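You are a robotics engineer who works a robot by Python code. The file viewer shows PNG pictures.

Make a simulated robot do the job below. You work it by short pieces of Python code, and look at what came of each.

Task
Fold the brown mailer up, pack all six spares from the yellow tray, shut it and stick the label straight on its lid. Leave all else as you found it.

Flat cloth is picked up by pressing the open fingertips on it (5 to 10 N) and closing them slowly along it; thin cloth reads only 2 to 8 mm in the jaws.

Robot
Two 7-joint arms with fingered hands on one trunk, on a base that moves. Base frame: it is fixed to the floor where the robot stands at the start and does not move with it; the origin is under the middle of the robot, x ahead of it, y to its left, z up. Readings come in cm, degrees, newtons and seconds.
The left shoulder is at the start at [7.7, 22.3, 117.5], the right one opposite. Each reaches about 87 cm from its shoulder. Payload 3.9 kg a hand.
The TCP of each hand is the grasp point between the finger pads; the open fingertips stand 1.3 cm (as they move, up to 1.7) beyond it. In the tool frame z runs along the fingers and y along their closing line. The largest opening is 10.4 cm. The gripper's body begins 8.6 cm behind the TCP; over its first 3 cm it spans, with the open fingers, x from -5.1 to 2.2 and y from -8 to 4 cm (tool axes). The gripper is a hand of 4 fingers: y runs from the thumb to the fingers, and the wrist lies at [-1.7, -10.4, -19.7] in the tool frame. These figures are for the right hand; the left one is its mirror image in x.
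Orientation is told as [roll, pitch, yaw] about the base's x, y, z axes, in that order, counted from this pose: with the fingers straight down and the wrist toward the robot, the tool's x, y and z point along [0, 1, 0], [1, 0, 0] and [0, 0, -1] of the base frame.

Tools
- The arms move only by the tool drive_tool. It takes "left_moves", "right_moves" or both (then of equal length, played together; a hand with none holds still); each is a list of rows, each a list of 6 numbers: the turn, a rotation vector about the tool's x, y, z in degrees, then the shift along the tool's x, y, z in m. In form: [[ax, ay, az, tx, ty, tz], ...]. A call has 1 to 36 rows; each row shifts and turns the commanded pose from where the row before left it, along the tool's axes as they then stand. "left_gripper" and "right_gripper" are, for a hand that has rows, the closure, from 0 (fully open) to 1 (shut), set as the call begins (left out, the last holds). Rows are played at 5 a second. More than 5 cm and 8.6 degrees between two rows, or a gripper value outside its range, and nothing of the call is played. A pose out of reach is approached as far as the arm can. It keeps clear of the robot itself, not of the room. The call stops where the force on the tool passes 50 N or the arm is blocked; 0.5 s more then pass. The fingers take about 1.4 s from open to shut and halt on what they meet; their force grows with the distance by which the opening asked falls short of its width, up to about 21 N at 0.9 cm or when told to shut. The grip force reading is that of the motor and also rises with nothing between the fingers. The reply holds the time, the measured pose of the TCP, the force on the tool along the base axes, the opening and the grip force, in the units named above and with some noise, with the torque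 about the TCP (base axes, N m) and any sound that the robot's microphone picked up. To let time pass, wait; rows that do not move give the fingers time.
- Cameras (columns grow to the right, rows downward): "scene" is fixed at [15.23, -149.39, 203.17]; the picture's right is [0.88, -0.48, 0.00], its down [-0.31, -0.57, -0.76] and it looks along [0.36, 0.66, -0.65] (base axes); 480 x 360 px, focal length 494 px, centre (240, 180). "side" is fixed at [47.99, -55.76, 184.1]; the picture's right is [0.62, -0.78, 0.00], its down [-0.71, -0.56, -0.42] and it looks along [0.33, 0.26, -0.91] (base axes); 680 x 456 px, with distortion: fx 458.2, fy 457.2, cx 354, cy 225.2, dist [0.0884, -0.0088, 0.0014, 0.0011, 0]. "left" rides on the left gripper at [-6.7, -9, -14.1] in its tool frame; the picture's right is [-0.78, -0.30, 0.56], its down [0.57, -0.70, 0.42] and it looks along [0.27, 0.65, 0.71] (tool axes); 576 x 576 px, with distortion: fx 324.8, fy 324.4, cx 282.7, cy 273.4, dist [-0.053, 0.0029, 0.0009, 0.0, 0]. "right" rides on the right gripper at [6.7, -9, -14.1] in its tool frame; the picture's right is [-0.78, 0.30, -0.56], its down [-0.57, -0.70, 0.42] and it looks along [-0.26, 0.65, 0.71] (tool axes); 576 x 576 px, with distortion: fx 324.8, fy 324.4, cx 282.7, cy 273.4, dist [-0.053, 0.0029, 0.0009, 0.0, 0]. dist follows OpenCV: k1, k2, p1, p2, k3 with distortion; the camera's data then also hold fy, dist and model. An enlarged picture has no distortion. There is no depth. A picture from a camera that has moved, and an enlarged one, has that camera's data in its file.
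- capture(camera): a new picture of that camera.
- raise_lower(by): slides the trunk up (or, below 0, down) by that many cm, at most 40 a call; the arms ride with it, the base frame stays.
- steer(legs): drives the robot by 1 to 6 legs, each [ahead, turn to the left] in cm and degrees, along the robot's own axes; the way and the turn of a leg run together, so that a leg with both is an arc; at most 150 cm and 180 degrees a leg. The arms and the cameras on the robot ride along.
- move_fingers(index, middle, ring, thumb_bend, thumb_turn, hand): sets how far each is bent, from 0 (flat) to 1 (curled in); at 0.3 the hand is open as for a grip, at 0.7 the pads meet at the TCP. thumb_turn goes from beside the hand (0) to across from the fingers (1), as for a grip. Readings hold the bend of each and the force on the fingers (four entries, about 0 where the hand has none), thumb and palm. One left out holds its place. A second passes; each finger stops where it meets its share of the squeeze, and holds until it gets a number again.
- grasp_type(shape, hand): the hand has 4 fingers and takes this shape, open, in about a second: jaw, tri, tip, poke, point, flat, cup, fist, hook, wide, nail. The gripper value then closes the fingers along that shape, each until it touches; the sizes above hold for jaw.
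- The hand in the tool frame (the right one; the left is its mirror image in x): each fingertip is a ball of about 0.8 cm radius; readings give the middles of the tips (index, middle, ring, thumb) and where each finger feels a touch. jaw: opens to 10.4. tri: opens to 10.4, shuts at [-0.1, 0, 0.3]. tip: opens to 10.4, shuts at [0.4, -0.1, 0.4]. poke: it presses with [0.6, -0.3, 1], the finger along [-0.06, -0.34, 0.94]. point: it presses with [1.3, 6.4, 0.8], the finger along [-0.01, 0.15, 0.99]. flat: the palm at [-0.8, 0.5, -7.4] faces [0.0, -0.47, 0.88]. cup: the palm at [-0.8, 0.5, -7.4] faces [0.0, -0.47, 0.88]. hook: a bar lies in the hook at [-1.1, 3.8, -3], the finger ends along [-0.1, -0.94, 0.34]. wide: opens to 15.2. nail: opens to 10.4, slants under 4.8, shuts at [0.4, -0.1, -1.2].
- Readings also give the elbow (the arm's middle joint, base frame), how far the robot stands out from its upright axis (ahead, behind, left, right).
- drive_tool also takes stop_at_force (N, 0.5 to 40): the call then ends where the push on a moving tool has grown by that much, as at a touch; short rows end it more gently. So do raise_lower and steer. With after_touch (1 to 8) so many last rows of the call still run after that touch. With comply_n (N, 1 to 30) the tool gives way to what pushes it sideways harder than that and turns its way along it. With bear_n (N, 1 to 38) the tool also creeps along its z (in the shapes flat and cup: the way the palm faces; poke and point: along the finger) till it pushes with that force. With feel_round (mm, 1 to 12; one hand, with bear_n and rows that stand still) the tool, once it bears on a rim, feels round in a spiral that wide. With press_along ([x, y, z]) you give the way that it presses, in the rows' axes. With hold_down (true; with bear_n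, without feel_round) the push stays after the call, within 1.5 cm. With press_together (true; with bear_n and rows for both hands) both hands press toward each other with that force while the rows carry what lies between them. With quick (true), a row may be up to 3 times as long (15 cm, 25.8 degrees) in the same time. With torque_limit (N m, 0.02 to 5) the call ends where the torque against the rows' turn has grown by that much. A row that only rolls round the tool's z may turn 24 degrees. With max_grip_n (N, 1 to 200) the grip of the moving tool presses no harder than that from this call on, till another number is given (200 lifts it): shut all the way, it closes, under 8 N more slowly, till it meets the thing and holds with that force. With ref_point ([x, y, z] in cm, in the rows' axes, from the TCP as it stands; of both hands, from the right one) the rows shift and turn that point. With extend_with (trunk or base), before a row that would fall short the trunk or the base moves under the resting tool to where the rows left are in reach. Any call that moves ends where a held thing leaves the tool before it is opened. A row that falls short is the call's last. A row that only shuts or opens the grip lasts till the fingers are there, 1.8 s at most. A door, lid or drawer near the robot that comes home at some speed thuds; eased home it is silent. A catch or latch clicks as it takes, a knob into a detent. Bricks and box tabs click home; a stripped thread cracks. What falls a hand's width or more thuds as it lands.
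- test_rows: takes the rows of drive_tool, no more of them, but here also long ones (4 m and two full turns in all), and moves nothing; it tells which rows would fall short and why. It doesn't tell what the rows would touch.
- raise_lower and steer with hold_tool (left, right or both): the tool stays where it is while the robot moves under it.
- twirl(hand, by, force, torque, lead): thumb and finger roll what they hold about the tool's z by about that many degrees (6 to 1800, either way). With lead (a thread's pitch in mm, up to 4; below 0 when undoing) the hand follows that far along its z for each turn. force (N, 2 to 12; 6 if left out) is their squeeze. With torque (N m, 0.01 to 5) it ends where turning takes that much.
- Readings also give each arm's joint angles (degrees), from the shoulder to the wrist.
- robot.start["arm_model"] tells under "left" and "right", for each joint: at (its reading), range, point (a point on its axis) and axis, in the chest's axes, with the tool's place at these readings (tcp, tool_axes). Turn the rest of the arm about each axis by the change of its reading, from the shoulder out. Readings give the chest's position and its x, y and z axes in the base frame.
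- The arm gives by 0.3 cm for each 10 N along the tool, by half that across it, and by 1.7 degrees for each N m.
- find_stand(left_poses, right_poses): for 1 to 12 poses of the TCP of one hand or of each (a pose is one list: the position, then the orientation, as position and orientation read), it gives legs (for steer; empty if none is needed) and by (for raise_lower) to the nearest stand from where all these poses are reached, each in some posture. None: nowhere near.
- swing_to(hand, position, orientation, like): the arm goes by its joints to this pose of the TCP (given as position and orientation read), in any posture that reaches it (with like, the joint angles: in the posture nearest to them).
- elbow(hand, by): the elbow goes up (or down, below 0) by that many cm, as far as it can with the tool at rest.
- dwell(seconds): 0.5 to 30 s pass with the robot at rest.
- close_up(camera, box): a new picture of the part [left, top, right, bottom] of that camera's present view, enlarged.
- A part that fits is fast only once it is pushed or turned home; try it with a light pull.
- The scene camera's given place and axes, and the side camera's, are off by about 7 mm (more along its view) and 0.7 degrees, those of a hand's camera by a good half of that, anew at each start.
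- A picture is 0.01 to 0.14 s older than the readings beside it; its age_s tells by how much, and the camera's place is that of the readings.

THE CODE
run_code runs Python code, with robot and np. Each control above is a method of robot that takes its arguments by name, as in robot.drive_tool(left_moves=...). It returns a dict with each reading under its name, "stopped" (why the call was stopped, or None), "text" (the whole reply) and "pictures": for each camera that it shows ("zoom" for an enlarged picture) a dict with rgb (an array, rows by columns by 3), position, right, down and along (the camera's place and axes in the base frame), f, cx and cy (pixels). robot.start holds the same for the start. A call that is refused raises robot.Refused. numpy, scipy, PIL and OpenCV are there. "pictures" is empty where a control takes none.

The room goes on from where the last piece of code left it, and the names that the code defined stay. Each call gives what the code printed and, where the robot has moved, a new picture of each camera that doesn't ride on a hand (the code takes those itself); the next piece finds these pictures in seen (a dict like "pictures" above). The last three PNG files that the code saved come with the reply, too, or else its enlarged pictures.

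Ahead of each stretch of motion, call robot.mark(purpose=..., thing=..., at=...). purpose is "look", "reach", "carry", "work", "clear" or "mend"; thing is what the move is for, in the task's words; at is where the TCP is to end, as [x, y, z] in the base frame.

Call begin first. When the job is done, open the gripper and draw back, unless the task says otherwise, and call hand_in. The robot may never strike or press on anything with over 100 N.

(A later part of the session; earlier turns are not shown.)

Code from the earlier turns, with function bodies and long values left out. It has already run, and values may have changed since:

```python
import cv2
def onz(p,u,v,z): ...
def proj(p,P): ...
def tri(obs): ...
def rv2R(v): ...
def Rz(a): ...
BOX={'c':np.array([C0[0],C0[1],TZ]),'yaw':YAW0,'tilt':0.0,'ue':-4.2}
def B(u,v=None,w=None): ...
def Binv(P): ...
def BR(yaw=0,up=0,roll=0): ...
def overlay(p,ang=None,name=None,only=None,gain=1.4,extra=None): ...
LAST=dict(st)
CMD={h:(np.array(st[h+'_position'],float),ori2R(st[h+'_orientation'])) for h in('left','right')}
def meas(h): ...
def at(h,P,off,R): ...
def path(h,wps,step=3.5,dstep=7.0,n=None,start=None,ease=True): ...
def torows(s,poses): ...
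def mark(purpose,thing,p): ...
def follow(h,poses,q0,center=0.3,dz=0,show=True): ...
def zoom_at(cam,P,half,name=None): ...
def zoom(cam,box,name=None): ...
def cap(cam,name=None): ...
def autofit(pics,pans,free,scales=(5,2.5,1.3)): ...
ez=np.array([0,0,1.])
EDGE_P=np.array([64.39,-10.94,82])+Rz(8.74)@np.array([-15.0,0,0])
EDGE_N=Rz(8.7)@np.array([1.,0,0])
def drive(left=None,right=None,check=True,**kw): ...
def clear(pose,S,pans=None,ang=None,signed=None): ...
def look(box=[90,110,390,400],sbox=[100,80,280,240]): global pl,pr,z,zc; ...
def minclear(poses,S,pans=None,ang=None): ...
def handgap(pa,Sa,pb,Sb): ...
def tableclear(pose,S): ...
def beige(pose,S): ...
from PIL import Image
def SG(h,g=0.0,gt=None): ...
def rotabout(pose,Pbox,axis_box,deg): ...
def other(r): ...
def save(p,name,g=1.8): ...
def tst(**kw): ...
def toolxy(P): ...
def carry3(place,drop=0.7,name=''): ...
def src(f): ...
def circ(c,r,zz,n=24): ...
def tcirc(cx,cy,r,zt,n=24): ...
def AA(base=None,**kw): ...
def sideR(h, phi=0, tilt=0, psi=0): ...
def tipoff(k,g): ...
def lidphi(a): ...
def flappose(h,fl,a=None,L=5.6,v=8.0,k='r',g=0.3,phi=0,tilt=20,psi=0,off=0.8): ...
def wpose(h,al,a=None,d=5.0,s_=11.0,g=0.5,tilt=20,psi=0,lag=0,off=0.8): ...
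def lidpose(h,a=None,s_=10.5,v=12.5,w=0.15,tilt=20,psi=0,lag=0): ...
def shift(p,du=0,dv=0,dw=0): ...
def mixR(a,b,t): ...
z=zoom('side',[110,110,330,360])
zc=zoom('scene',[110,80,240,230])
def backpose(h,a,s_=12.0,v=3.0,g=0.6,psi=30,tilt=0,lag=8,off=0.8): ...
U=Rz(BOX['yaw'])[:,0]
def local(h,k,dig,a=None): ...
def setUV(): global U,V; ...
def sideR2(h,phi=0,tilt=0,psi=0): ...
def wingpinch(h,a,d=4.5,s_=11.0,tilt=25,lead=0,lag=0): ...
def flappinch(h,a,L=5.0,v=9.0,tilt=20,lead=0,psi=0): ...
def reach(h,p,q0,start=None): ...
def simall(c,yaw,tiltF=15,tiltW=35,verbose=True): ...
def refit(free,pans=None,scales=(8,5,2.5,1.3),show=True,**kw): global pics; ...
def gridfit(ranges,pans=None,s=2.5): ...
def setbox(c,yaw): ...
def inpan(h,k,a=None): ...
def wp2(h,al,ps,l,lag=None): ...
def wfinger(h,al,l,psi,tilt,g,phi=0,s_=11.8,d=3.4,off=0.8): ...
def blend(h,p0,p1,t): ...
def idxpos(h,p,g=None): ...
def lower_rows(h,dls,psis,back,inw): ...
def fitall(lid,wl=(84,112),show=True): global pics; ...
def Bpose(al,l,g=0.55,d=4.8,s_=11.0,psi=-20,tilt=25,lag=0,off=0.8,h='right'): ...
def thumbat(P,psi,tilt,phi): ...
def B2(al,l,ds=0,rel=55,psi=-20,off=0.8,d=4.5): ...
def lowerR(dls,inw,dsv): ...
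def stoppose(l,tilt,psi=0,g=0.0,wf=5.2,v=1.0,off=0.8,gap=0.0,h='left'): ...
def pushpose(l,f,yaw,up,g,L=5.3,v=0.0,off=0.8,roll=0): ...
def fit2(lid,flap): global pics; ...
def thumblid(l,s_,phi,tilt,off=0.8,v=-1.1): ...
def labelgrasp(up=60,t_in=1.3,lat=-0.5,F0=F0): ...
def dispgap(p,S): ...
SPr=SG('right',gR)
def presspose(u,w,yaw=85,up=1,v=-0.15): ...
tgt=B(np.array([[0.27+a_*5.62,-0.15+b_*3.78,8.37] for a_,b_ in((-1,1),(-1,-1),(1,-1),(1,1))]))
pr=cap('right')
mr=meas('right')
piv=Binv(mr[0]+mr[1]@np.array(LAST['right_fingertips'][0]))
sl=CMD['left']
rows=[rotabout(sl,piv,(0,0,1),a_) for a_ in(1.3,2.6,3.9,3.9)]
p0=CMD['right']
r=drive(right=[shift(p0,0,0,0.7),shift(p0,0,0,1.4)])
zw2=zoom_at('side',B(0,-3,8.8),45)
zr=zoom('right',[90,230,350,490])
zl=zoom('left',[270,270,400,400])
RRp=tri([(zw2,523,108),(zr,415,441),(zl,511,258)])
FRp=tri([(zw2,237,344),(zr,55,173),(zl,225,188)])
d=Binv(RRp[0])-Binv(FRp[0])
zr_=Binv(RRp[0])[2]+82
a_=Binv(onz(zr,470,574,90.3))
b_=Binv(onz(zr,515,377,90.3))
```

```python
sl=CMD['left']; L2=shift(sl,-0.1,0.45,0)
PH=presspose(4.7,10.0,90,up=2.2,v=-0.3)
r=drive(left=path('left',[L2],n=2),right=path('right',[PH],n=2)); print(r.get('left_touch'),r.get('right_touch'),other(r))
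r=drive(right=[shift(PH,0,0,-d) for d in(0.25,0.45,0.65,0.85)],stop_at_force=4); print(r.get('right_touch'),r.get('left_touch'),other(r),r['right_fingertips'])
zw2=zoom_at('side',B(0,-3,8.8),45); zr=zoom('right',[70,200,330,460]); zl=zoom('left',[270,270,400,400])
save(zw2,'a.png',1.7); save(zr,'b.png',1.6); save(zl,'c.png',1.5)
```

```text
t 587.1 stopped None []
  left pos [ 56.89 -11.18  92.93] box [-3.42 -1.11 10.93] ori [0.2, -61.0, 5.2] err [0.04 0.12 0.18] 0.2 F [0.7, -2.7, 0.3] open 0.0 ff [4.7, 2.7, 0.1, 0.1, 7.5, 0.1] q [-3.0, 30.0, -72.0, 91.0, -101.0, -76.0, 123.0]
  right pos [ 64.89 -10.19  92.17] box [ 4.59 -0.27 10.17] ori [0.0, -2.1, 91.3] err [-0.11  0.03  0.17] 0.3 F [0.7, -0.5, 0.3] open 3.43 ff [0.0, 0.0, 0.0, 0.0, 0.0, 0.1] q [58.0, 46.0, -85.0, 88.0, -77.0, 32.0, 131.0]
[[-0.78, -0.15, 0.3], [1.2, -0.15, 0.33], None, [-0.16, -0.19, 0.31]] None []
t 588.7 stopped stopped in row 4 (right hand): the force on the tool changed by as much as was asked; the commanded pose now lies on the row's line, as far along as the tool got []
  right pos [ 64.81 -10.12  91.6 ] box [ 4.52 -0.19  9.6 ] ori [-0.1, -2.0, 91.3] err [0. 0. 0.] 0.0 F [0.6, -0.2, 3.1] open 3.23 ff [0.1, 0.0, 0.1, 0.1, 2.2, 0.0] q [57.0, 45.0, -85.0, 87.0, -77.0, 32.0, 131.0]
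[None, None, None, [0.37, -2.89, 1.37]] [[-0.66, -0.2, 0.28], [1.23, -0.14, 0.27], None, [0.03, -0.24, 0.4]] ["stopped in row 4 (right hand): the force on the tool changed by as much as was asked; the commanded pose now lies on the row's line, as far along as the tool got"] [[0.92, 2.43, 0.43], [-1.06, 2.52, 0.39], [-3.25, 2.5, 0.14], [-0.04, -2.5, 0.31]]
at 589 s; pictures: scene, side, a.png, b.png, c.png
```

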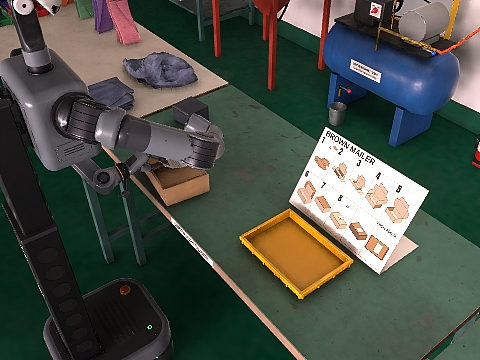

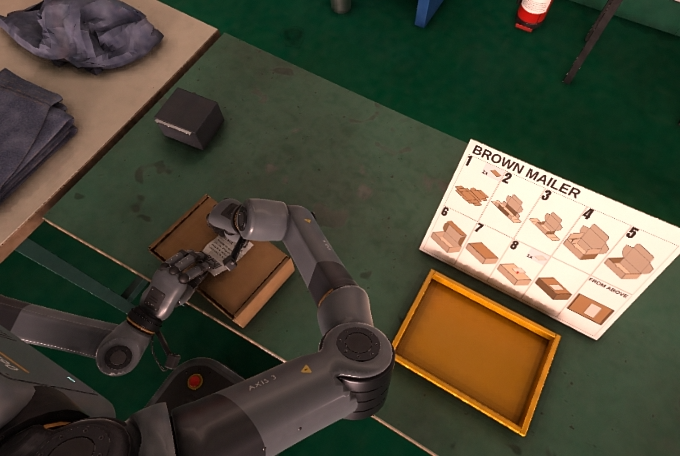

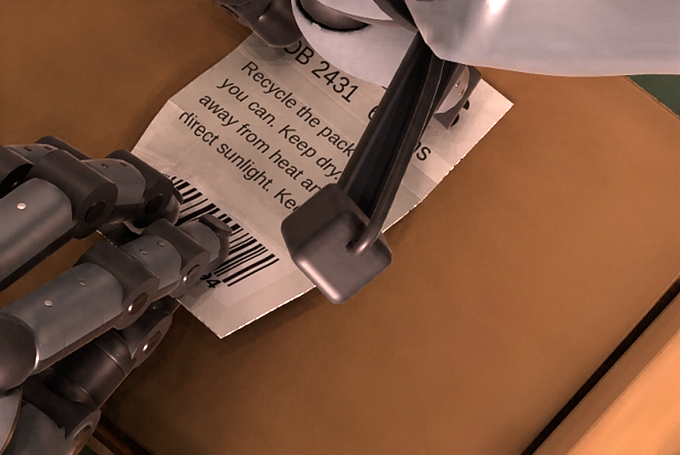

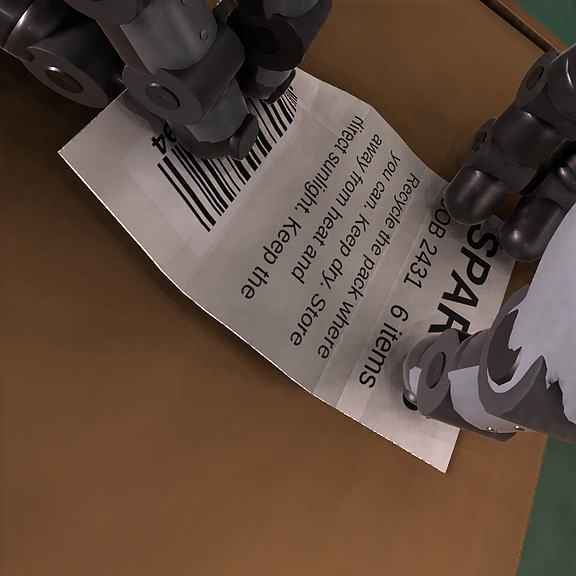

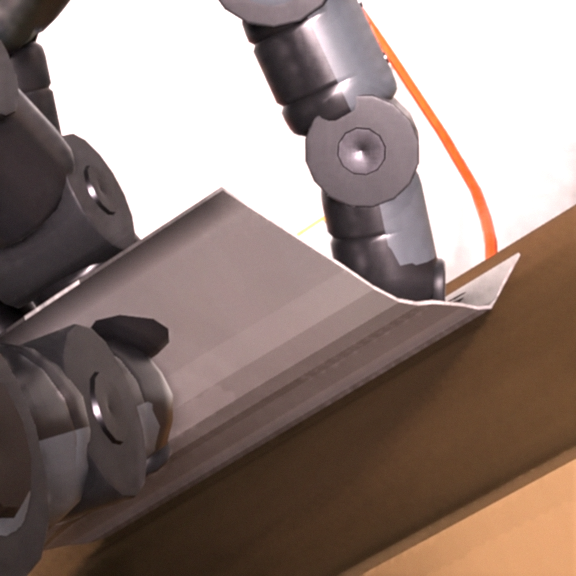

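```python
RRp=tri([(zw2,513,104),(zr,446,472),(zl,520,254)]); FRp=tri([(zw2,220,338),(zr,58,152),(zl,223,189)]); print(Binv(RRp[0]),RRp[1],Binv(FRp[0]),FRp[1])
def ang(a_,b_): d=b_-a_; return round(float(np.degrees(np.arctan2(d[1],d[0]))),2)
print('label right edge',ang(Binv(FRp[0]),Binv(RRp[0])))
f=lambda p,x,y: Binv(onz(p,x,y,90.3))
print('label far edge',f(zr,446,472),f(zr,514,262),ang(f(zr,446,472),f(zr,514,262))-90)
print('label flat right edge',ang(f(zr,312,393),f(zr,446,472)))
print('lid rear edge',f(zr,517,574),f(zr,548,437),ang(f(zr,517,574),f(zr,548,437))-90)
print('lid right edge',f(zw2,524,452),f(zw2,678,281),ang(f(zw2,524,452),f(zw2,678,281)))
```

```text
[ 5.93 -4.09  8.14] [0.03, 0.08, 0.04] [-4.65 -3.86 11.2 ] [0.01, 0.04, 0.04]
label right edge -1.24
label far edge [ 5.85 -4.07  8.3 ] [5.93 2.35 8.3 ] -0.7000000000000028
label flat right edge -0.24
lid rear edge [ 8.45 -5.29  8.3 ] [ 8.48 -1.89  8.3 ] -0.4399999999999977
lid right edge [ -1.64 -11.54   8.3 ] [  4.72 -11.58   8.3 ] -0.33
at 589 s; pictures: none, as the robot has not moved
```

```python
sl=CMD['left']; p0=CMD['right']; qL=np.array(LAST['left_joint angles'])
LA=(B(-7,22,21),BR(-5,55))
LP=[shift(sl,0,0,0.2),shift(sl,-0.1,0,0.45),shift(sl,-0.6,0,0.6)]; LP+=path('left',[shift(sl,-3.2,0,1.0),(B(-9.5,4,14.5),BR(2,59)),LA],step=3.6,start=LP[-1])
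S8=SG('left',0.8); print(len(LP),tst(left=LP),[c[1] for c in minclear(LP,S8,['lid','front','pL'])],min(beige(p,S8) for p in LP),[int(m) for q,e,m in follow('left',LP,qL,show=False)])
mark('clear','label',LA)
r=drive(left=LP,right=[shift(p0,0,0,-0.2)],lg=0.8); print(r.get('left_touch'),r.get('right_touch'),other(r))
zw2=zoom_at('side',B(0,0,8.3),70); zr=zoom('right',[50,180,350,480]); pl=cap('left')
save(zw2,'a.png',1.7); save(zr,'b.png',1.6); save(pl,'c.png',1.4)
```

```text
12 every row is in reach [-0.29, -0.04, 0.11, 0.38, 1.76, 3.6, 4.88, 6.12, 7.12, 8.95, 11.57, 13.24] 23.2 [39, 39, 39, 37, 37, 36, 30, 26, 22, 20, 20, 19]
t 592.3 stopped None []
  left pos [ 52.8   12.18 103.17] box [-7.09 22.32 21.17] ori [0.3, -55.3, -4.2] err [-0.09  0.32  0.17] 0.3 F [0.0, 0.0, 0.3] open 2.08 ff [0.0, 0.0, 0.0, 0.1, 0.7, 0.1] q [-8.0, 93.0, -64.0, 124.0, -93.0, -70.0, 153.0]
  right pos [64.86 -9.96 91.61] box [ 4.57 -0.04  9.61] ori [-0.1, -2.1, 91.2] err [0.05 0.16 0.21] 0.1 F [-0.8, 2.1, 6.5] open 3.29 ff [0.0, 0.0, 0.0, 0.1, 6.3, 0.1] q [57.0, 45.0, -85.0, 87.0, -77.0, 32.0, 131.0]
[None, None, None, [-0.15, -1.45, 0.31]] [None, None, None, [0.44, -2.94, 1.21]] []
at 592 s; pictures: scene, side, a.png, b.png, c.png
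```

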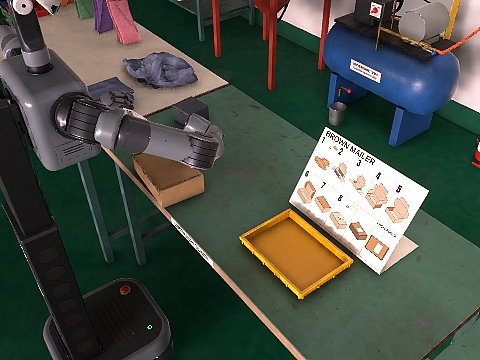

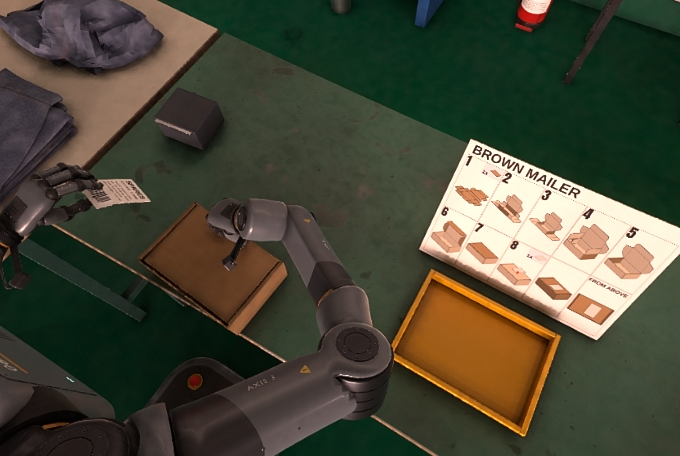

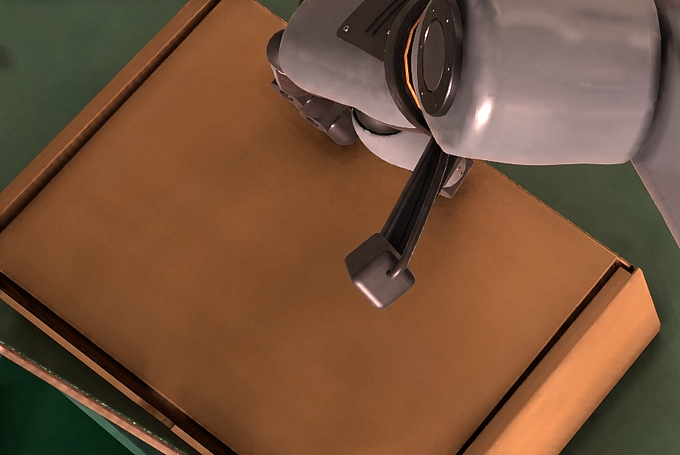

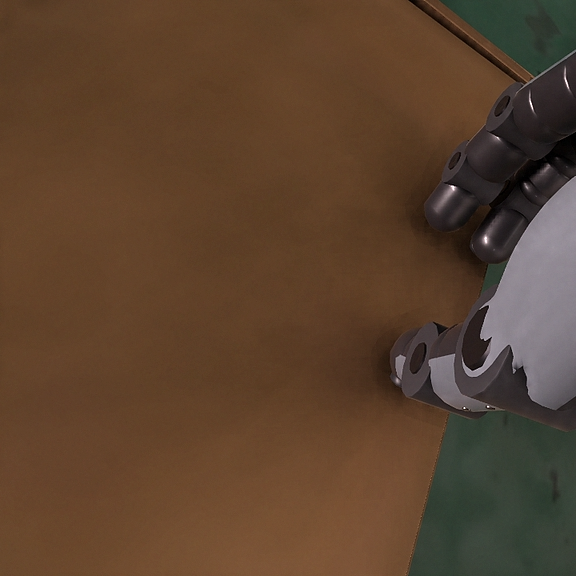

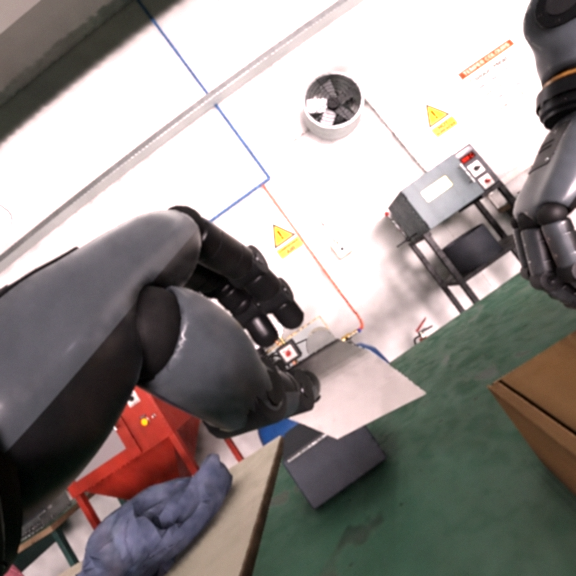

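```python
m=meas('left'); zl=zoom('left',[240,290,440,490]); zs=zoom_at('side',m[0]+U*3,60); zc2=zoom_at('scene',m[0]+U*3,35)
save(zl,'a.png',1.5); save(zs,'b.png',1.6); save(zc2,'c.png',1.6); print(LAST['left_fingertips'],LAST['left_finger forces'])
```

```text
[[-0.86, 1.73, 0.4], [1.11, 1.83, 0.39], [3.04, 1.88, 0.0], [0.07, -2.15, 0.34]] [0.0, 0.0, 0.0, 0.1, 0.7, 0.1]
at 592 s; pictures: a.png, b.png, c.png
```

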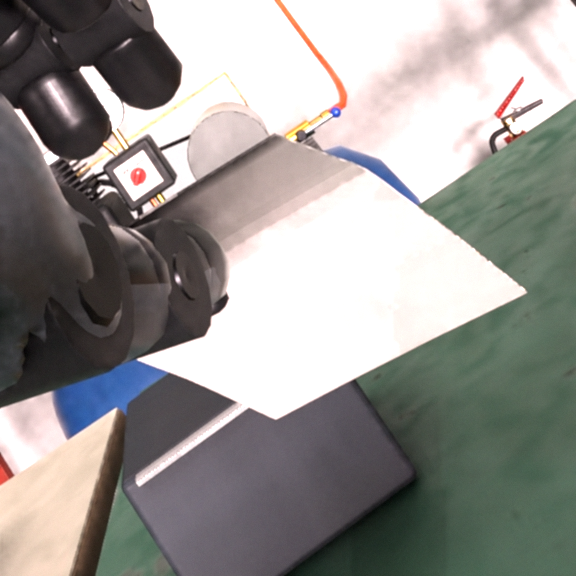

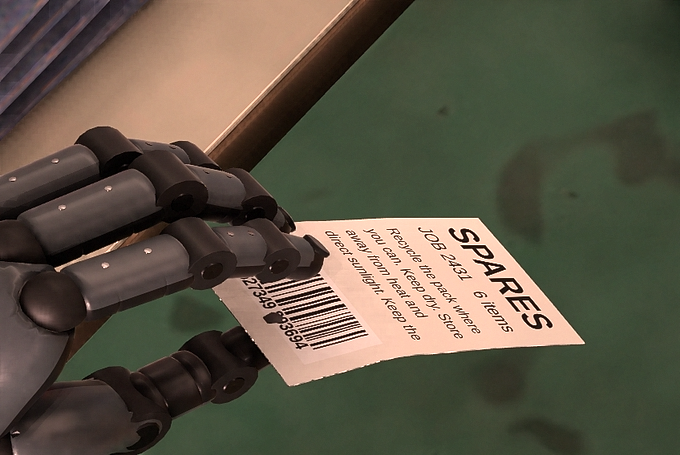

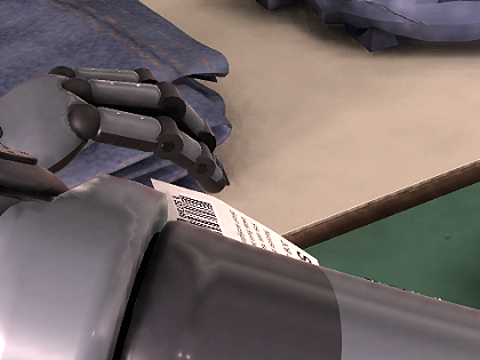

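```python
def labelpose(T):
    FRp,RRp,RLp=T['FR'],T['RR'],T['RL']; wv=(RLp-RRp); wv/=np.linalg.norm(wv); lv=RRp-FRp; lv-=wv*(lv@wv); ch=np.linalg.norm(lv); lv/=ch
    return np.c_[lv,wv,np.cross(lv,wv)],ch
T={k:tri(o_) for k,o_ in {'FR':[(zs,291,386),(zl,278,135)],'RR':[(zs,585,343),(zl,526,292)],'RL':[(zs,479,218),(zl,277,418)],'K':[(zs,398,358),(zl,362,168)]}.items()}
for k,v in T.items(): print(k,v,((v[0]-m[0])@m[1]).round(2))
T={k:v[0] for k,v in T.items()}; Rl,ch=labelpose(T); print('chord',ch,'label axes in tool',(m[1].T@Rl).round(2),'world',Rl.round(2))
th=m[0]+m[1]@np.array(LAST['left_fingertips'][3]); print('thumb in label frame from FR',((th-T['FR'])@Rl).round(2))
look([110,150,330,400],[110,90,250,240]); pics=[z,zc,pl]; BOX['c']=np.array([57.5,-9.5,82.]); BOX['yaw']=-1.5
autofit(pics,['front','sL','sR','pL','pR','lid'],['x','y','yaw'],scales=(8,5,2.5,1.3)); setUV(); O=['front','lid','sL','sR','pL','pR']; overlay(z,name='a.png',only=O); overlay(zc,name='b.png',only=O)
print([round(float((B(-8.65,s_*12.7,0)-EDGE_P)@EDGE_N),1) for s_ in(-1,1)])
```

```text
FR (array([ 50.89,   9.21, 102.32]), [0.0, 0.0]) [-3.09 -1.66 -0.92]
RR (array([59.21,  7.93, 94.96]), [0.04, 0.04]) [-3.82 -2.93 10.16]
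RL (array([60.31, 15.32, 94.91]), [0.02, 0.02]) [ 3.62 -2.65 10.69]
K (array([ 54.01,   8.74, 100.47]), [0.08, 0.08]) [-3.36 -1.38  2.72]
chord 11.177033804575437 label axes in tool [[-0.07  1.   -0.05]
 [-0.11  0.04  0.99]
 [ 0.99  0.07  0.11]] world [[ 0.74  0.15  0.65]
 [-0.12  0.99 -0.09]
 [-0.66 -0.01  0.75]]
thumb in label frame from FR [ 1.09  3.22 -0.49]
{'x': 57.8, 'y': -10.23, 'yaw': 3.13} 364.9
[-1.3, 1.2]
at 592 s; pictures: a.png, b.png
```

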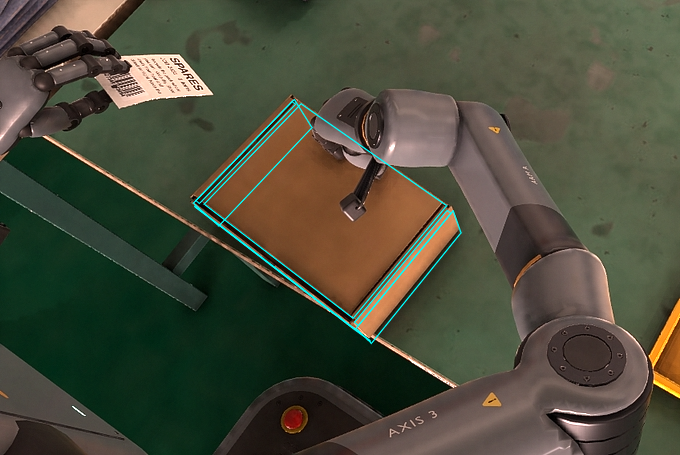

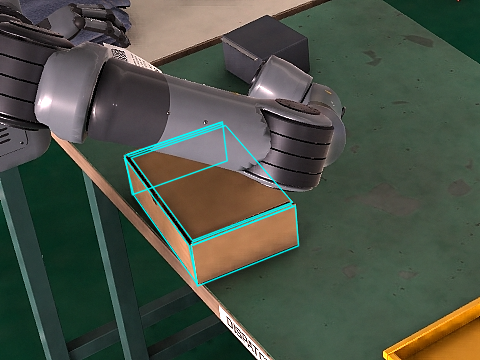

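```python
st=CMD['right']; qR=np.array(LAST['right_joint angles'])
def frontpush(u,w=5.8,yaw=70,up=22,v=-0.8): return at('right',np.array([u,v,w]),SPr[50,:3],BR(yaw,up))
P_a=frontpush(-11.2); P_b=frontpush(-9.8+5.0)
wr=[shift(st,-0.5,0,2.5),(B(-4,-2,14.2),mixR(st[1],P_a[1],0.55)),(shift(P_a,-0.3,0,6)[0],P_a[1]),P_a]
RP=path('right',wr,step=3.8); PUSH=path('right',[P_b],start=P_a,step=1.3)
print(len(RP),tst(right=RP+PUSH),minclear(RP,SPr,['lid','front','pR']),tableclear(P_b,SPr),clear(frontpush(-9.8),SPr[:50],['lid','front']))
print([int(m) if e<0.1 else -1 for q,e,m in follow('right',RP+PUSH,qR,show=False)],min(handgap(p,SPr,CMD['left'],S8)[0] for p in RP))
```

```text
10 every row is in reach [('lid', 1.59, 60, 10.1), ('lid', 2.87, 60, 11.4), ('lid', 3.58, 60, 12.1), ('lid', 3.86, 60, 12.4), ('lid', 3.64, 60, 12.1), ('front', 3.73, 60, 11.3), ('front', 4.01, 50, 10.1), ('front', 3.22, 50, 8.5), ('front', 1.55, 50, 5.2), ('front', 1.23, 48, 2.8)] (3.0, 60) {'lid': (0.85, 48), 'front': (-0.17, 48)}
[38, 32, 21, 21, 21, 16, 15, 17, 24, 29, 30, 31, 32, 33, 34, 35] 16.4
at 592 s; pictures: scene, side
```

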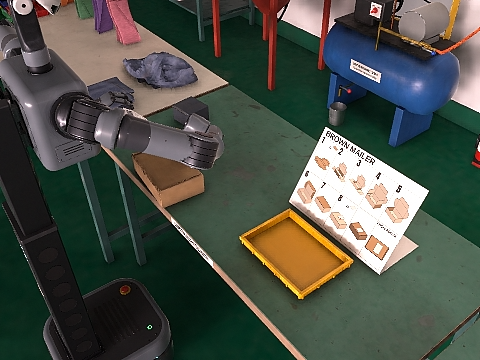

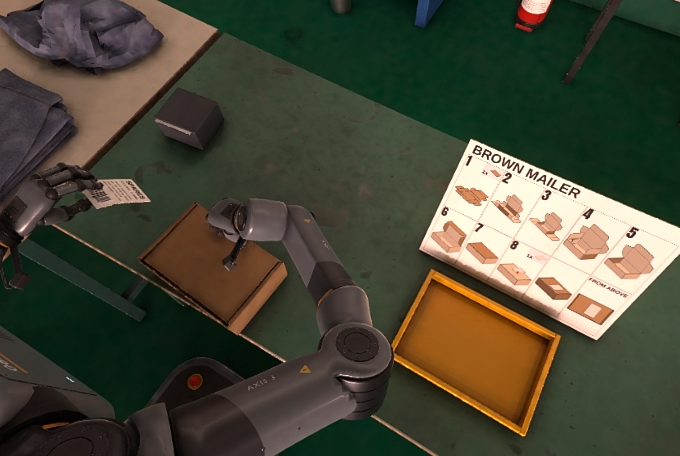

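```python
mark('mend','brown mailer',P_b)
r=drive(right=RP+PUSH); print(r.get('right_touch'),other(r))
assert not r['stopped']
look([130,140,350,400],[120,90,260,240]); pics=[z,zc,pl,pr]; BOX['c']=BOX['c']+U*5
autofit(pics,['front','sL','sR','pL','pR','lid'],['x','y','yaw'],scales=(8,5,2.5,1.3)); setUV(); overlay(z,name='a.png',only=O); overlay(zc,name='b.png',only=O); overlay(pl,name='c.png',only=O)
print([round(float((B(-8.65,s_*12.7,0)-EDGE_P)@EDGE_N),1) for s_ in(-1,1)])
```

```text
t 596.1 stopped None []
  right pos [ 49.36 -12.6   86.94] box [-8.55 -1.91  4.94] ori [-0.1, -22.0, 73.2] err [ 0.02  0.01 -0.12] 0.1 F [-2.3, -0.4, -0.3] open 3.21 ff [0.0, 0.1, 2.6, 0.0, 0.1, 0.0] q [9.0, 53.0, -64.0, 109.0, -114.0, 8.0, 144.0]
[None, None, [-4.05, 3.71, -1.0], None] []
{'x': 62.19, 'y': -9.28, 'yaw': 3.19} 494.0
[3.3, 5.7]
at 596 s; pictures: scene, side, a.png, b.png, c.png
```

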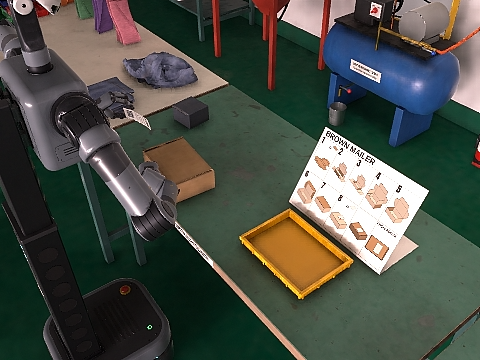

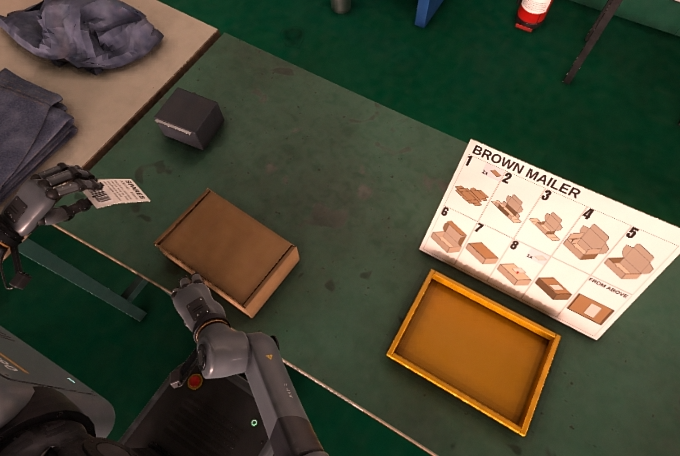

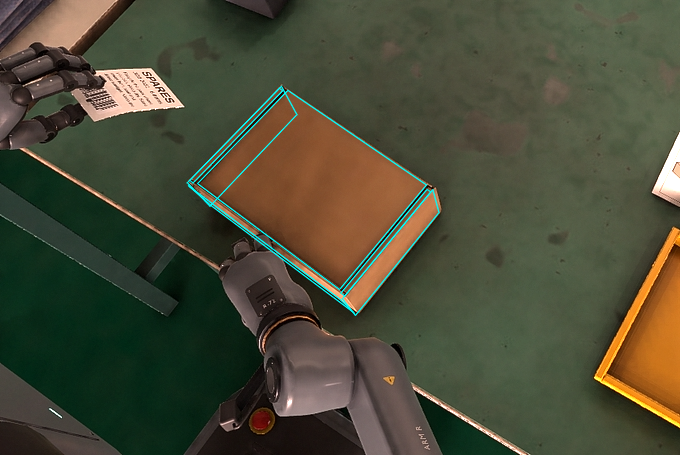

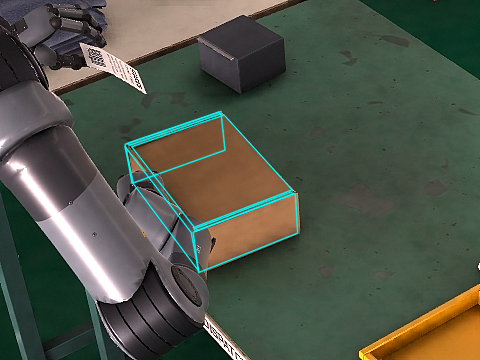

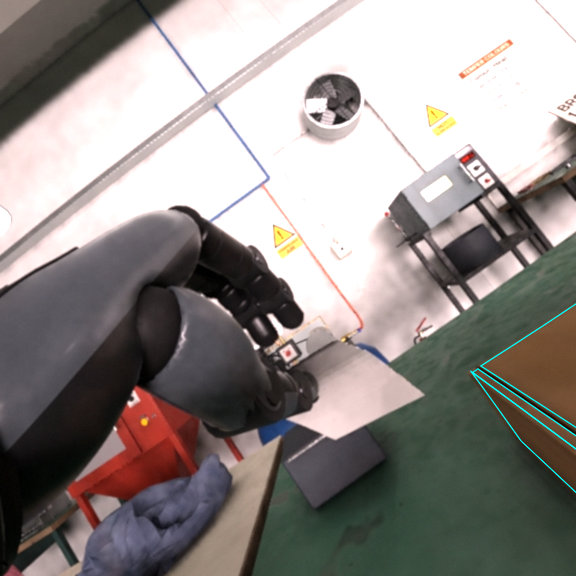

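```python
zw=zoom_at('side',B(0,0,8.3),92); save(zw,'a.png',1.7)
m=meas('left'); zl=zoom('left',[240,290,440,490]); zs=zoom_at('side',m[0]+U*3,50); zc2=zoom_at('scene',m[0]+U*3-ez*3,25)
im=[np.clip(p['rgb']*1.4,0,255).astype(np.uint8).copy() for p in(zs,zc2)]
for p,i in zip((zs,zc2),im):
    for q in proj(p,np.array([T[k] for k in T])): cv2.circle(i,(int(q[0]),int(q[1])),4,(0,255,0),1)
Image.fromarray(im[0]).save('b.png'); Image.fromarray(im[1]).save('c.png')
```

```text
at 596 s; pictures: a.png, b.png, c.png
```

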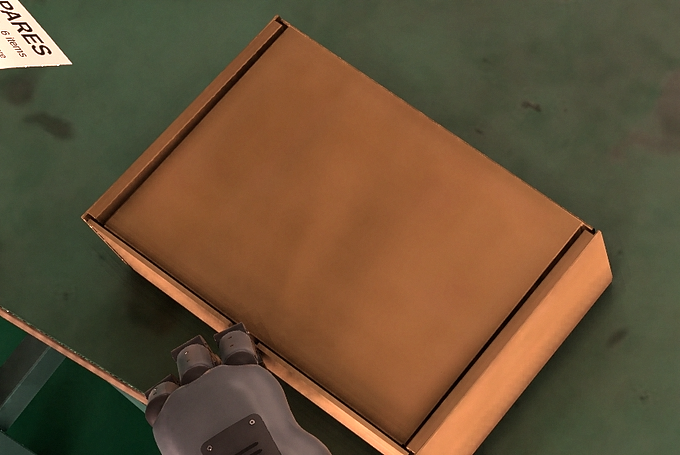

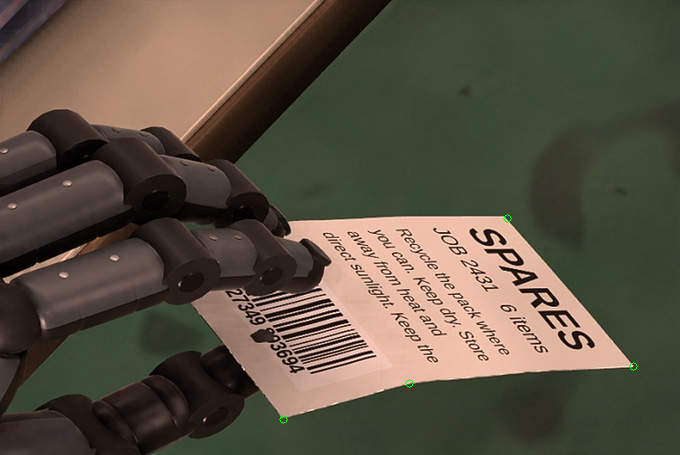

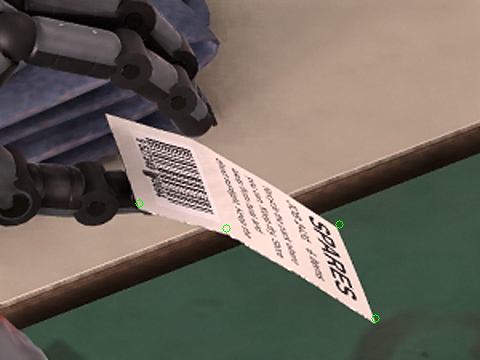

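```python
LC=np.array([onz(zw,*px,90.3) for px in((104,225),(404,446),(582,225),(288,27))]); print(Binv(LC).round(2))
lc=Binv(LC.mean(0)); yawlid=np.mean([ang(LC[0],LC[3]),ang(LC[1],LC[2]),ang(LC[1],LC[0])-90,ang(LC[2],LC[3])-90]); print(lc,yawlid)
setbox(LC.mean(0)[:2]-Rz(yawlid)[:2,0]*0.3,yawlid); print(BOX)
T2={k:tri(o_)[0] for k,o_ in {'FR':[(zs,283,419),(zl,278,135),(zc2,139,203)],'RR':[(zs,632,366),(zl,526,292),(zc2,374,319)],'RL':[(zs,507,218),(zl,277,418),(zc2,330,225)]}.items()}
tl={k:(v-m[0])@m[1] for k,v in T2.items()}; print(tl)
wv=tl['RL']-tl['RR']; wv/=np.linalg.norm(wv); Kt=(T['K']-m[0])@m[1]; ch=tl['RR']-tl['FR']; ch/=np.linalg.norm(ch); print('wv',wv,'dot chord',wv@ch)
wv=wv-ch*(wv@ch)*0.6; wv/=np.linalg.norm(wv); n1=Kt-tl['FR']; n1-=wv*(n1@wv); n1/=np.linalg.norm(n1); RLab=np.c_[n1,wv,np.cross(n1,wv)]
Jt=tl['FR']+n1*3.7+wv*3.77; Et=tl['RR']+wv*3.77; print(RLab.round(3),Jt,Et)
def labR(sig): return Rz(BOX['yaw'])@rv2R(np.array([0,1.,0])*np.radians(sig))@RLab.T      # near part sloping down by sig
def byJ(u,w,sig,v=0): R=labR(sig); return (B(u,v,w)-R@Jt,R)
def byE(u,w,sig,v=0): R=labR(sig); return (B(u,v,w)-R@Et,R)
uJ=0.3-5.62+3.7; uE=0.3+5.62
for sig in(35,40,45,50): p=byJ(uJ,8.35,sig); print(sig,Binv(p[0]).round(2),clear(p,S8,['lid','front'],AA(lid=91.5)),Binv(p[0]+p[1]@np.array([0.07,-2.15,0.34])).round(2))
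p=byE(uE,8.35,24); print('touch',Binv(p[0]),Binv(p[0]+p[1]@Jt))
```

```text
[[ -7.86  11.25   8.3 ]
 [ -7.75 -12.04   8.3 ]
 [  8.57 -11.77   8.3 ]
 [  8.43  11.63   8.3 ]]
[ 0.35 -0.23  8.3 ] 3.9124999999999988
{'c': array([62.26, -9.51, 82.  ]), 'yaw': 3.9124999999999988, 'tilt': 0, 'ue': -6.000509865942042, 'roll': 0}
{'FR': array([-3.06, -1.65, -0.95]), 'RR': array([-3.77, -2.95, 10.09]), 'RL': array([ 3.6 , -2.7 , 10.47])}
wv [1.   0.03 0.05] dot chord -0.017448339398413372
[[-0.06  1.   -0.03]
 [ 0.07  0.03  1.  ]
 [ 0.99  0.06 -0.08]] [ 0.46 -1.25  2.97] [-0.01 -2.83 10.32]
35 [-3.08 -0.6  11.19] {'lid': (0.09, 60), 'front': (1.62, 55)} [-4.19 -0.58  9.31]
40 [-2.83 -0.6  11.31] {'lid': (0.29, 60), 'front': (2.21, 55)} [-4.09 -0.58  9.53]
45 [-2.57 -0.6  11.4 ] {'lid': (0.48, 60), 'front': (2.8, 55)} [-3.98 -0.58  9.74]
50 [-2.3  -0.6  11.47] {'lid': (0.66, 60), 'front': (3.38, 55)} [-3.85 -0.58  9.94]
touch [-1.81 -0.52 15.74] [ 0.17  0.08 13.23]
at 596 s; pictures: none, as the robot has not moved
```

```python
st=CMD['right']; sl=CMD['left']; qR=np.array(LAST['right_joint angles']); qL=np.array(LAST['left_joint angles'])
RH=(B(2.0,-16.5,15),BR(80,14)); dv=-0.12
RP=path('right',[(shift(st,-1.2,-1.5,2)[0],st[1]),(B(-13,-9,12),mixR(st[1],RH[1],0.3)),(B(-6,-15,15),mixR(st[1],RH[1],0.7)),RH],step=4)
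HVp=byE(uE,10.4,24,dv)
LP=[sl]+path('left',[(B(-4,11,21),mixR(sl[1],HVp[1],0.5)),(shift(HVp,-0.3,2.0,1.8)[0],HVp[1]),HVp],step=3.0)
n=max(len(LP),len(RP)); print(len(LP),len(RP),tst(left=LP),tst(right=RP),[handgap(LP[min(i,len(LP)-1)],S8,RP[min(i,len(RP)-1)],SPr)[0] for i in range(n)],[c[1] for c in minclear(RP,SPr,['lid','front','pR','sR'])],[round(Binv(p[0]+p[1]@Et)[2],1) for p in LP])
mark('carry','label',byJ(uJ,8.45,38))
r=drive(left=LP,right=RP); print(r.get('left_touch'),r.get('right_touch'),other(r))
m=meas('left'); zw=zoom_at('side',B(0,0,9),80); zl=zoom('left',[240,270,460,490]); pr=cap('right')
pred=m[0]+np.array([tl['FR'],tl['RR'],tl['RL']])@m[1].T
for p,nm in((zw,'a.png'),(zl,'b.png'),(pr,'c.png')):
    im=np.clip(p['rgb']*1.5,0,255).astype(np.uint8).copy()
    for q in proj(p,np.r_[pred,LC]): cv2.circle(im,(int(round(q[0])),int(round(q[1]))),4,(0,255,0),1)
    Image.fromarray(im).save(nm)
print(Binv(pred).round(2))
```

```text
11 8 every row is in reach every row is in reach [21.1, 20.8, 20.0, 20.0, 20.7, 20.6, 18.9, 16.7, 14.1, 11.8, 10.7] [0.55, 1.52, 3.5, 4.24, 5.45, 5.71, 5.76, 5.78] [np.float64(12.8), np.float64(12.8), np.float64(12.9), np.float64(13.0), np.float64(13.1), np.float64(13.2), np.float64(13.2), np.float64(12.9), np.float64(12.5), np.float64(11.6), np.float64(10.4)]
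t 599.8 stopped None []
  left pos [60.67 -9.84 99.79] box [-1.6  -0.22 17.79] ori [0.6, -61.7, 7.4] err [0.18 0.44 0.  ] 0.3 F [0.3, 0.1, 0.2] open 2.31 ff [0.0, 0.0, 0.0, 0.0, 0.7, 0.0] q [2.0, 34.0, -71.0, 103.0, -92.0, -75.0, 112.0]
  right pos [ 65.42 -25.95  96.97] box [  2.03 -16.62  14.97] ori [0.2, -14.3, 83.7] err [ 0.04 -0.11 -0.03] 0.4 F [0.9, 0.5, -0.2] open 3.21 ff [0.0, 0.0, 0.0, 0.1, 0.0, 0.1] q [22.0, 70.0, -52.0, 102.0, -58.0, 37.0, 101.0]
[None, None, None, [-0.09, -1.4, 0.19]] None []
[[-3.   -3.38 16.77]
 [ 6.12 -3.42 10.38]
 [ 6.06  3.97 10.47]]
at 600 s; pictures: scene, side, a.png, b.png, c.png
```

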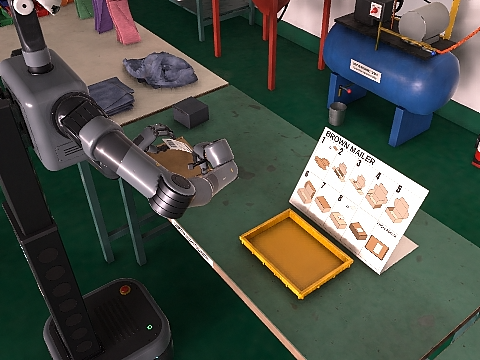

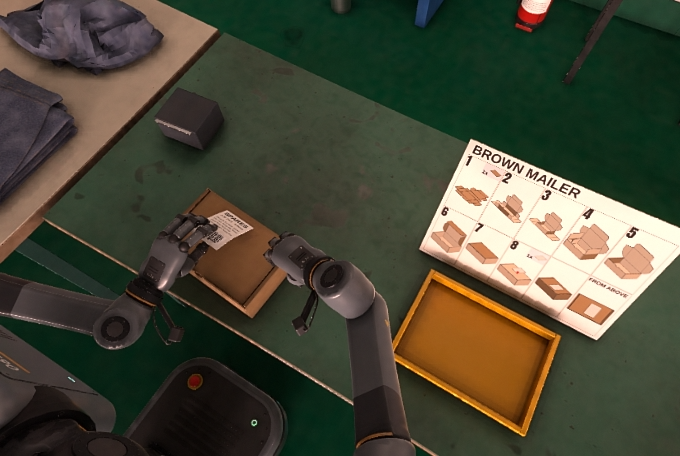

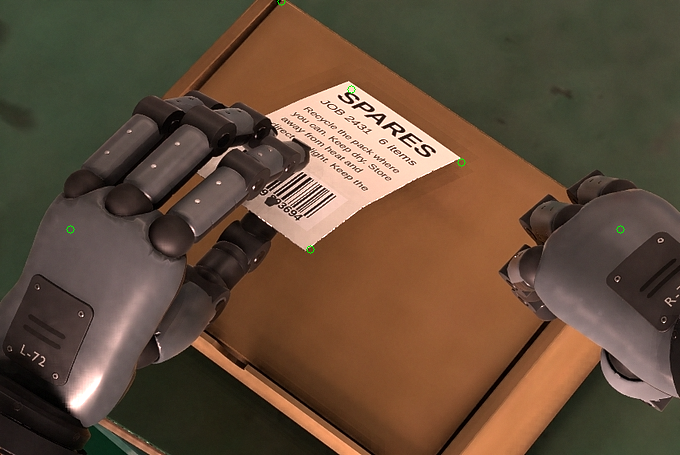

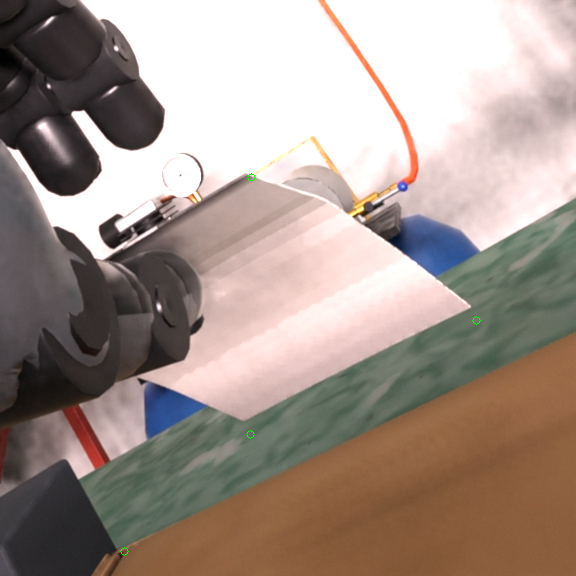

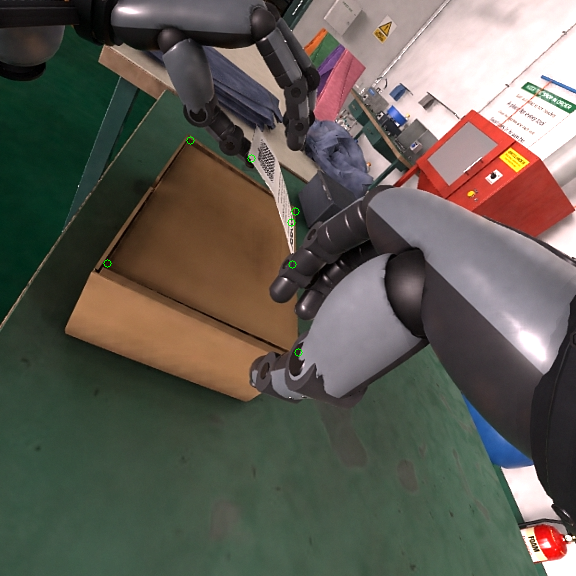

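```python
T3={k:tri(o_) for k,o_ in {'FR':[(zw,308,250),(zl,247,174)],'RR':[(zw,459,160),(zl,471,306)],'RL':[(zw,349,82),(zl,245,420)]}.items()}
Q={k:Binv(v[0]) for k,v in T3.items()}; print(Q,[v[1] for v in T3.values()],'right edge',ang(Q['FR'],Q['RR']),'far edge',ang(Q['RR'],Q['RL'])-90)
```

```text
{'FR': array([-3.08, -3.38, 16.86]), 'RR': array([ 6.04, -3.49, 10.79]), 'RL': array([ 6.24,  4.04, 10.83])} [[0.01, 0.01], [0.05, 0.05], [0.06, 0.06]] right edge -0.71 far edge -1.519999999999996
at 600 s; pictures: none, as the robot has not moved
```

```python
def byJ(u,w,sig,v=-0.42,dy=1.0): R=Rz(dy)@labR(sig); return (B(u-0.15,v,w)-R@Jt,R)
LP=[byJ(0.1,14.1,24),byJ(0.05,13.0,24.5),byJ(-0.6,11.9,27),byJ(-1.1,10.8,30.5),byJ(-1.45,9.7,34),byJ(-1.6,8.95,37),byJ(uJ,8.5,39)]
print(np.array(torows(CMD['left'],LP)).round(3)[:2],tst(left=LP))
r=drive(left=LP); print(r.get('left_touch'),other(r))
def labelview(n=('a.png','b.png','c.png')):
    global zw,zl,pr,tgt
    zw=zoom_at('side',B(0,0,8.3),80); zl=zoom('left',[240,240,460,460]); pr=cap('right')
    tgt=B(np.array([[0.3+a_*5.62,b_*3.78,8.3] for a_,b_ in((-1,1),(-1,-1),(1,-1),(1,1))]))
    im=np.clip(zw['rgb']*1.6,0,255).astype(np.uint8).copy(); cv2.polylines(im,[(proj(zw,tgt)*16).astype(np.int32)],True,(0,255,0),1,cv2.LINE_AA,4)
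    for q in proj(zw,LC): cv2.circle(im,(int(round(q[0])),int(round(q[1]))),4,(0,255,0),1)
    Image.fromarray(im).save(n[0]); save(zl,n[1],1.5); save(pr,n[2],1.5)
labelview()
```

```text
[[-0.    0.88 -0.47 -0.   -0.01  0.  ]
 [ 0.5   0.02  0.03  0.   -0.01  0.01]] every row is in reach
t 601.9 stopped None []
  left pos [ 59.26 -10.5   93.35] box [-3.06 -0.78 11.35] ori [1.5, -46.9, 7.6] err [-0.05  0.26 -0.09] 0.2 F [0.4, 0.0, 0.5] open 2.01 ff [0.1, 0.0, 0.0, 0.0, 0.6, 0.0] q [-2.0, 31.0, -70.0, 101.0, -82.0, -70.0, 107.0]
[None, None, None, [0.05, -1.38, 0.25]] []
at 602 s; pictures: scene, side, a.png, b.png, c.png
```

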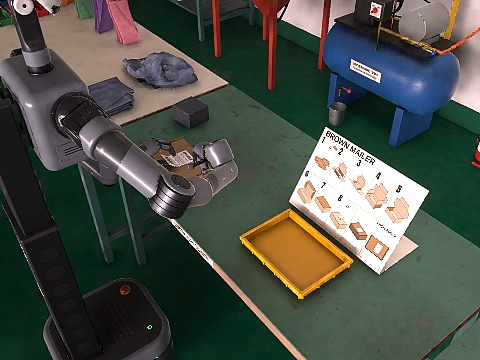

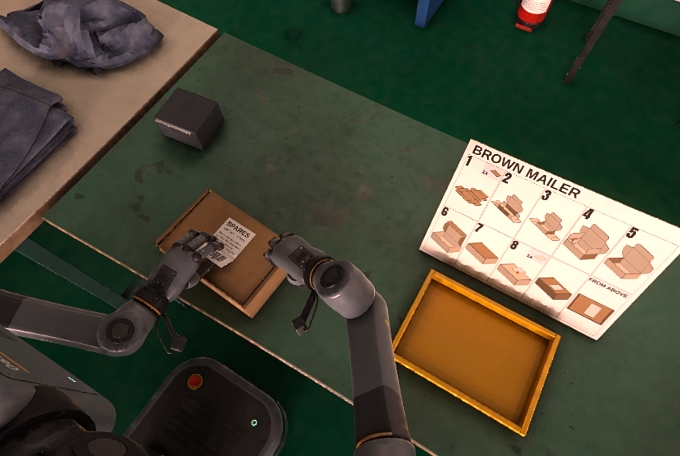

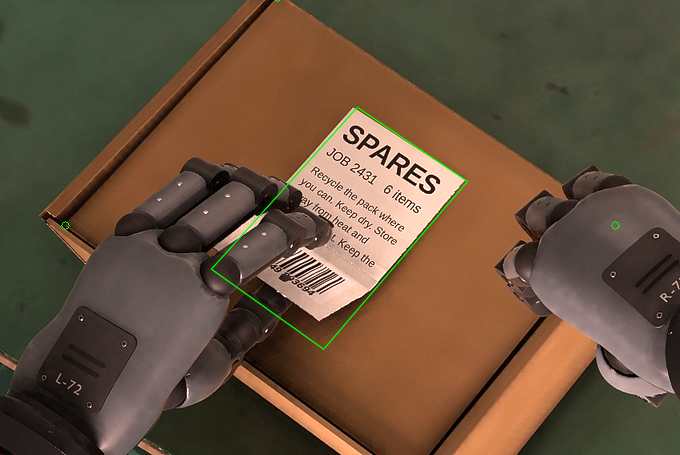

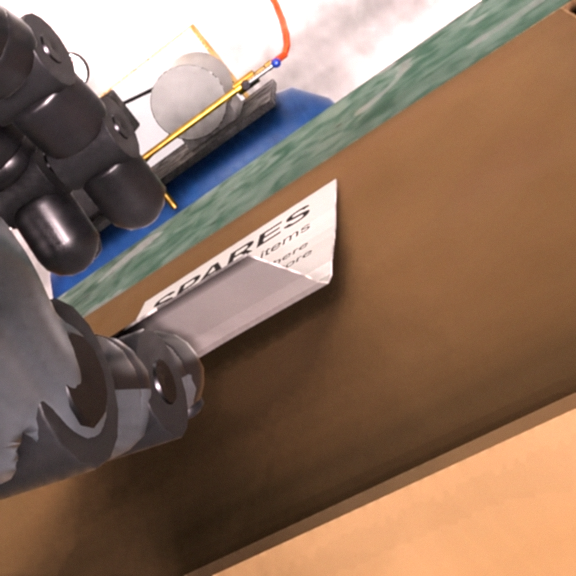

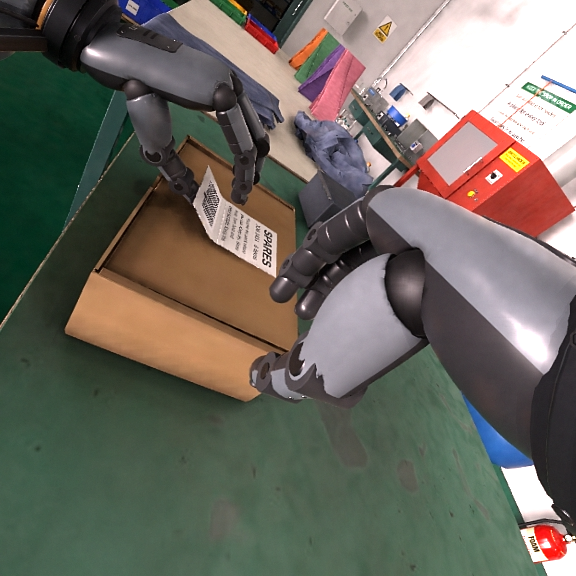

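```python
def pin(u,v,w,yaw=92,up=14,roll=10): return at('right',np.array([u,v,w]),SPr[60,:3],BR(yaw,up,roll))
sl=CMD['left']; cpt=Binv(sl[0]+sl[1]@np.array([0.05,-1.38,0.25])); print(cpt)
PIN=pin(4.2,0.1,9.1); print(Binv(PIN[0]+SPr[[30,40,50,60],:3]@PIN[1].T).round(1),[handgap(PIN,SPr,rotabout(sl,cpt,(0,1,0),a_),S8)[0] for a_ in(0,15,25,35)],[clear(rotabout(sl,cpt,(0,1,0),a_),S8,['lid'])['lid'] for a_ in(0,15,25,35)])
RP=path('right',[(shift(PIN,0.3,-6,3.6)[0],mixR(CMD['right'][1],PIN[1],0.65)),shift(PIN,0,-0.6,1.8),shift(PIN,0,0,0.8)],step=3.2,dstep=6); print(tst(right=RP),min(handgap(p,SPr,sl,S8)[0] for p in RP))
mark('work','label',PIN)
r=drive(right=RP); print(r.get('right_touch'),other(r))
r=drive(right=[shift(PIN,0,0,d) for d in(0.4,0.0,-0.35,-0.7,-0.7,-0.7)],stop_at_force=16); print(r.get('right_touch'),r.get('left_touch'),other(r),r['left_finger forces'])
labelview()
```

```text
[-3.79 -1.04 10.26]
[[ 3.4  4.9 10.4]
 [ 5.3  5.  10. ]
 [ 7.4  5.  10. ]
 [ 4.2  0.1  9.1]] [4.1, 3.6, 3.4, 2.4] [(0.4, 60), (0.48, 60), (0.55, 60), (0.63, 60)]
every row is in reach 3.8
t 603.9 stopped None []
  right pos [66.43 -6.69 92.81] box [ 4.36  2.53 10.81] ori [10.3, -14.2, 93.5] err [ 0.05  0.07 -0.13] 0.4 F [0.0, 0.4, 0.5] open 3.21 ff [0.0, 0.0, 0.0, 0.1, 0.1, 0.0] q [45.0, 35.0, -67.0, 72.0, -63.0, 47.0, 109.0]
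None []
t 605.5 stopped None []
  right pos [66.58 -6.88 92.01] box [ 4.49  2.33 10.01] ori [10.0, -13.7, 93.3] err [ 0.2  -0.12  0.57] 0.4 F [-0.5, -3.6, 12.9] open 3.43 ff [0.0, 0.0, 0.0, 0.0, 13.5, 0.0] q [45.0, 34.0, -68.0, 70.0, -63.0, 47.0, 108.0]
[None, None, None, [-0.5, -2.6, 1.19]] [None, None, None, [-0.02, -1.38, 0.24]] [] [0.1, 0.0, 0.1, 0.1, 0.8, 0.0]
at 606 s; pictures: scene, side, a.png, b.png, c.png
```

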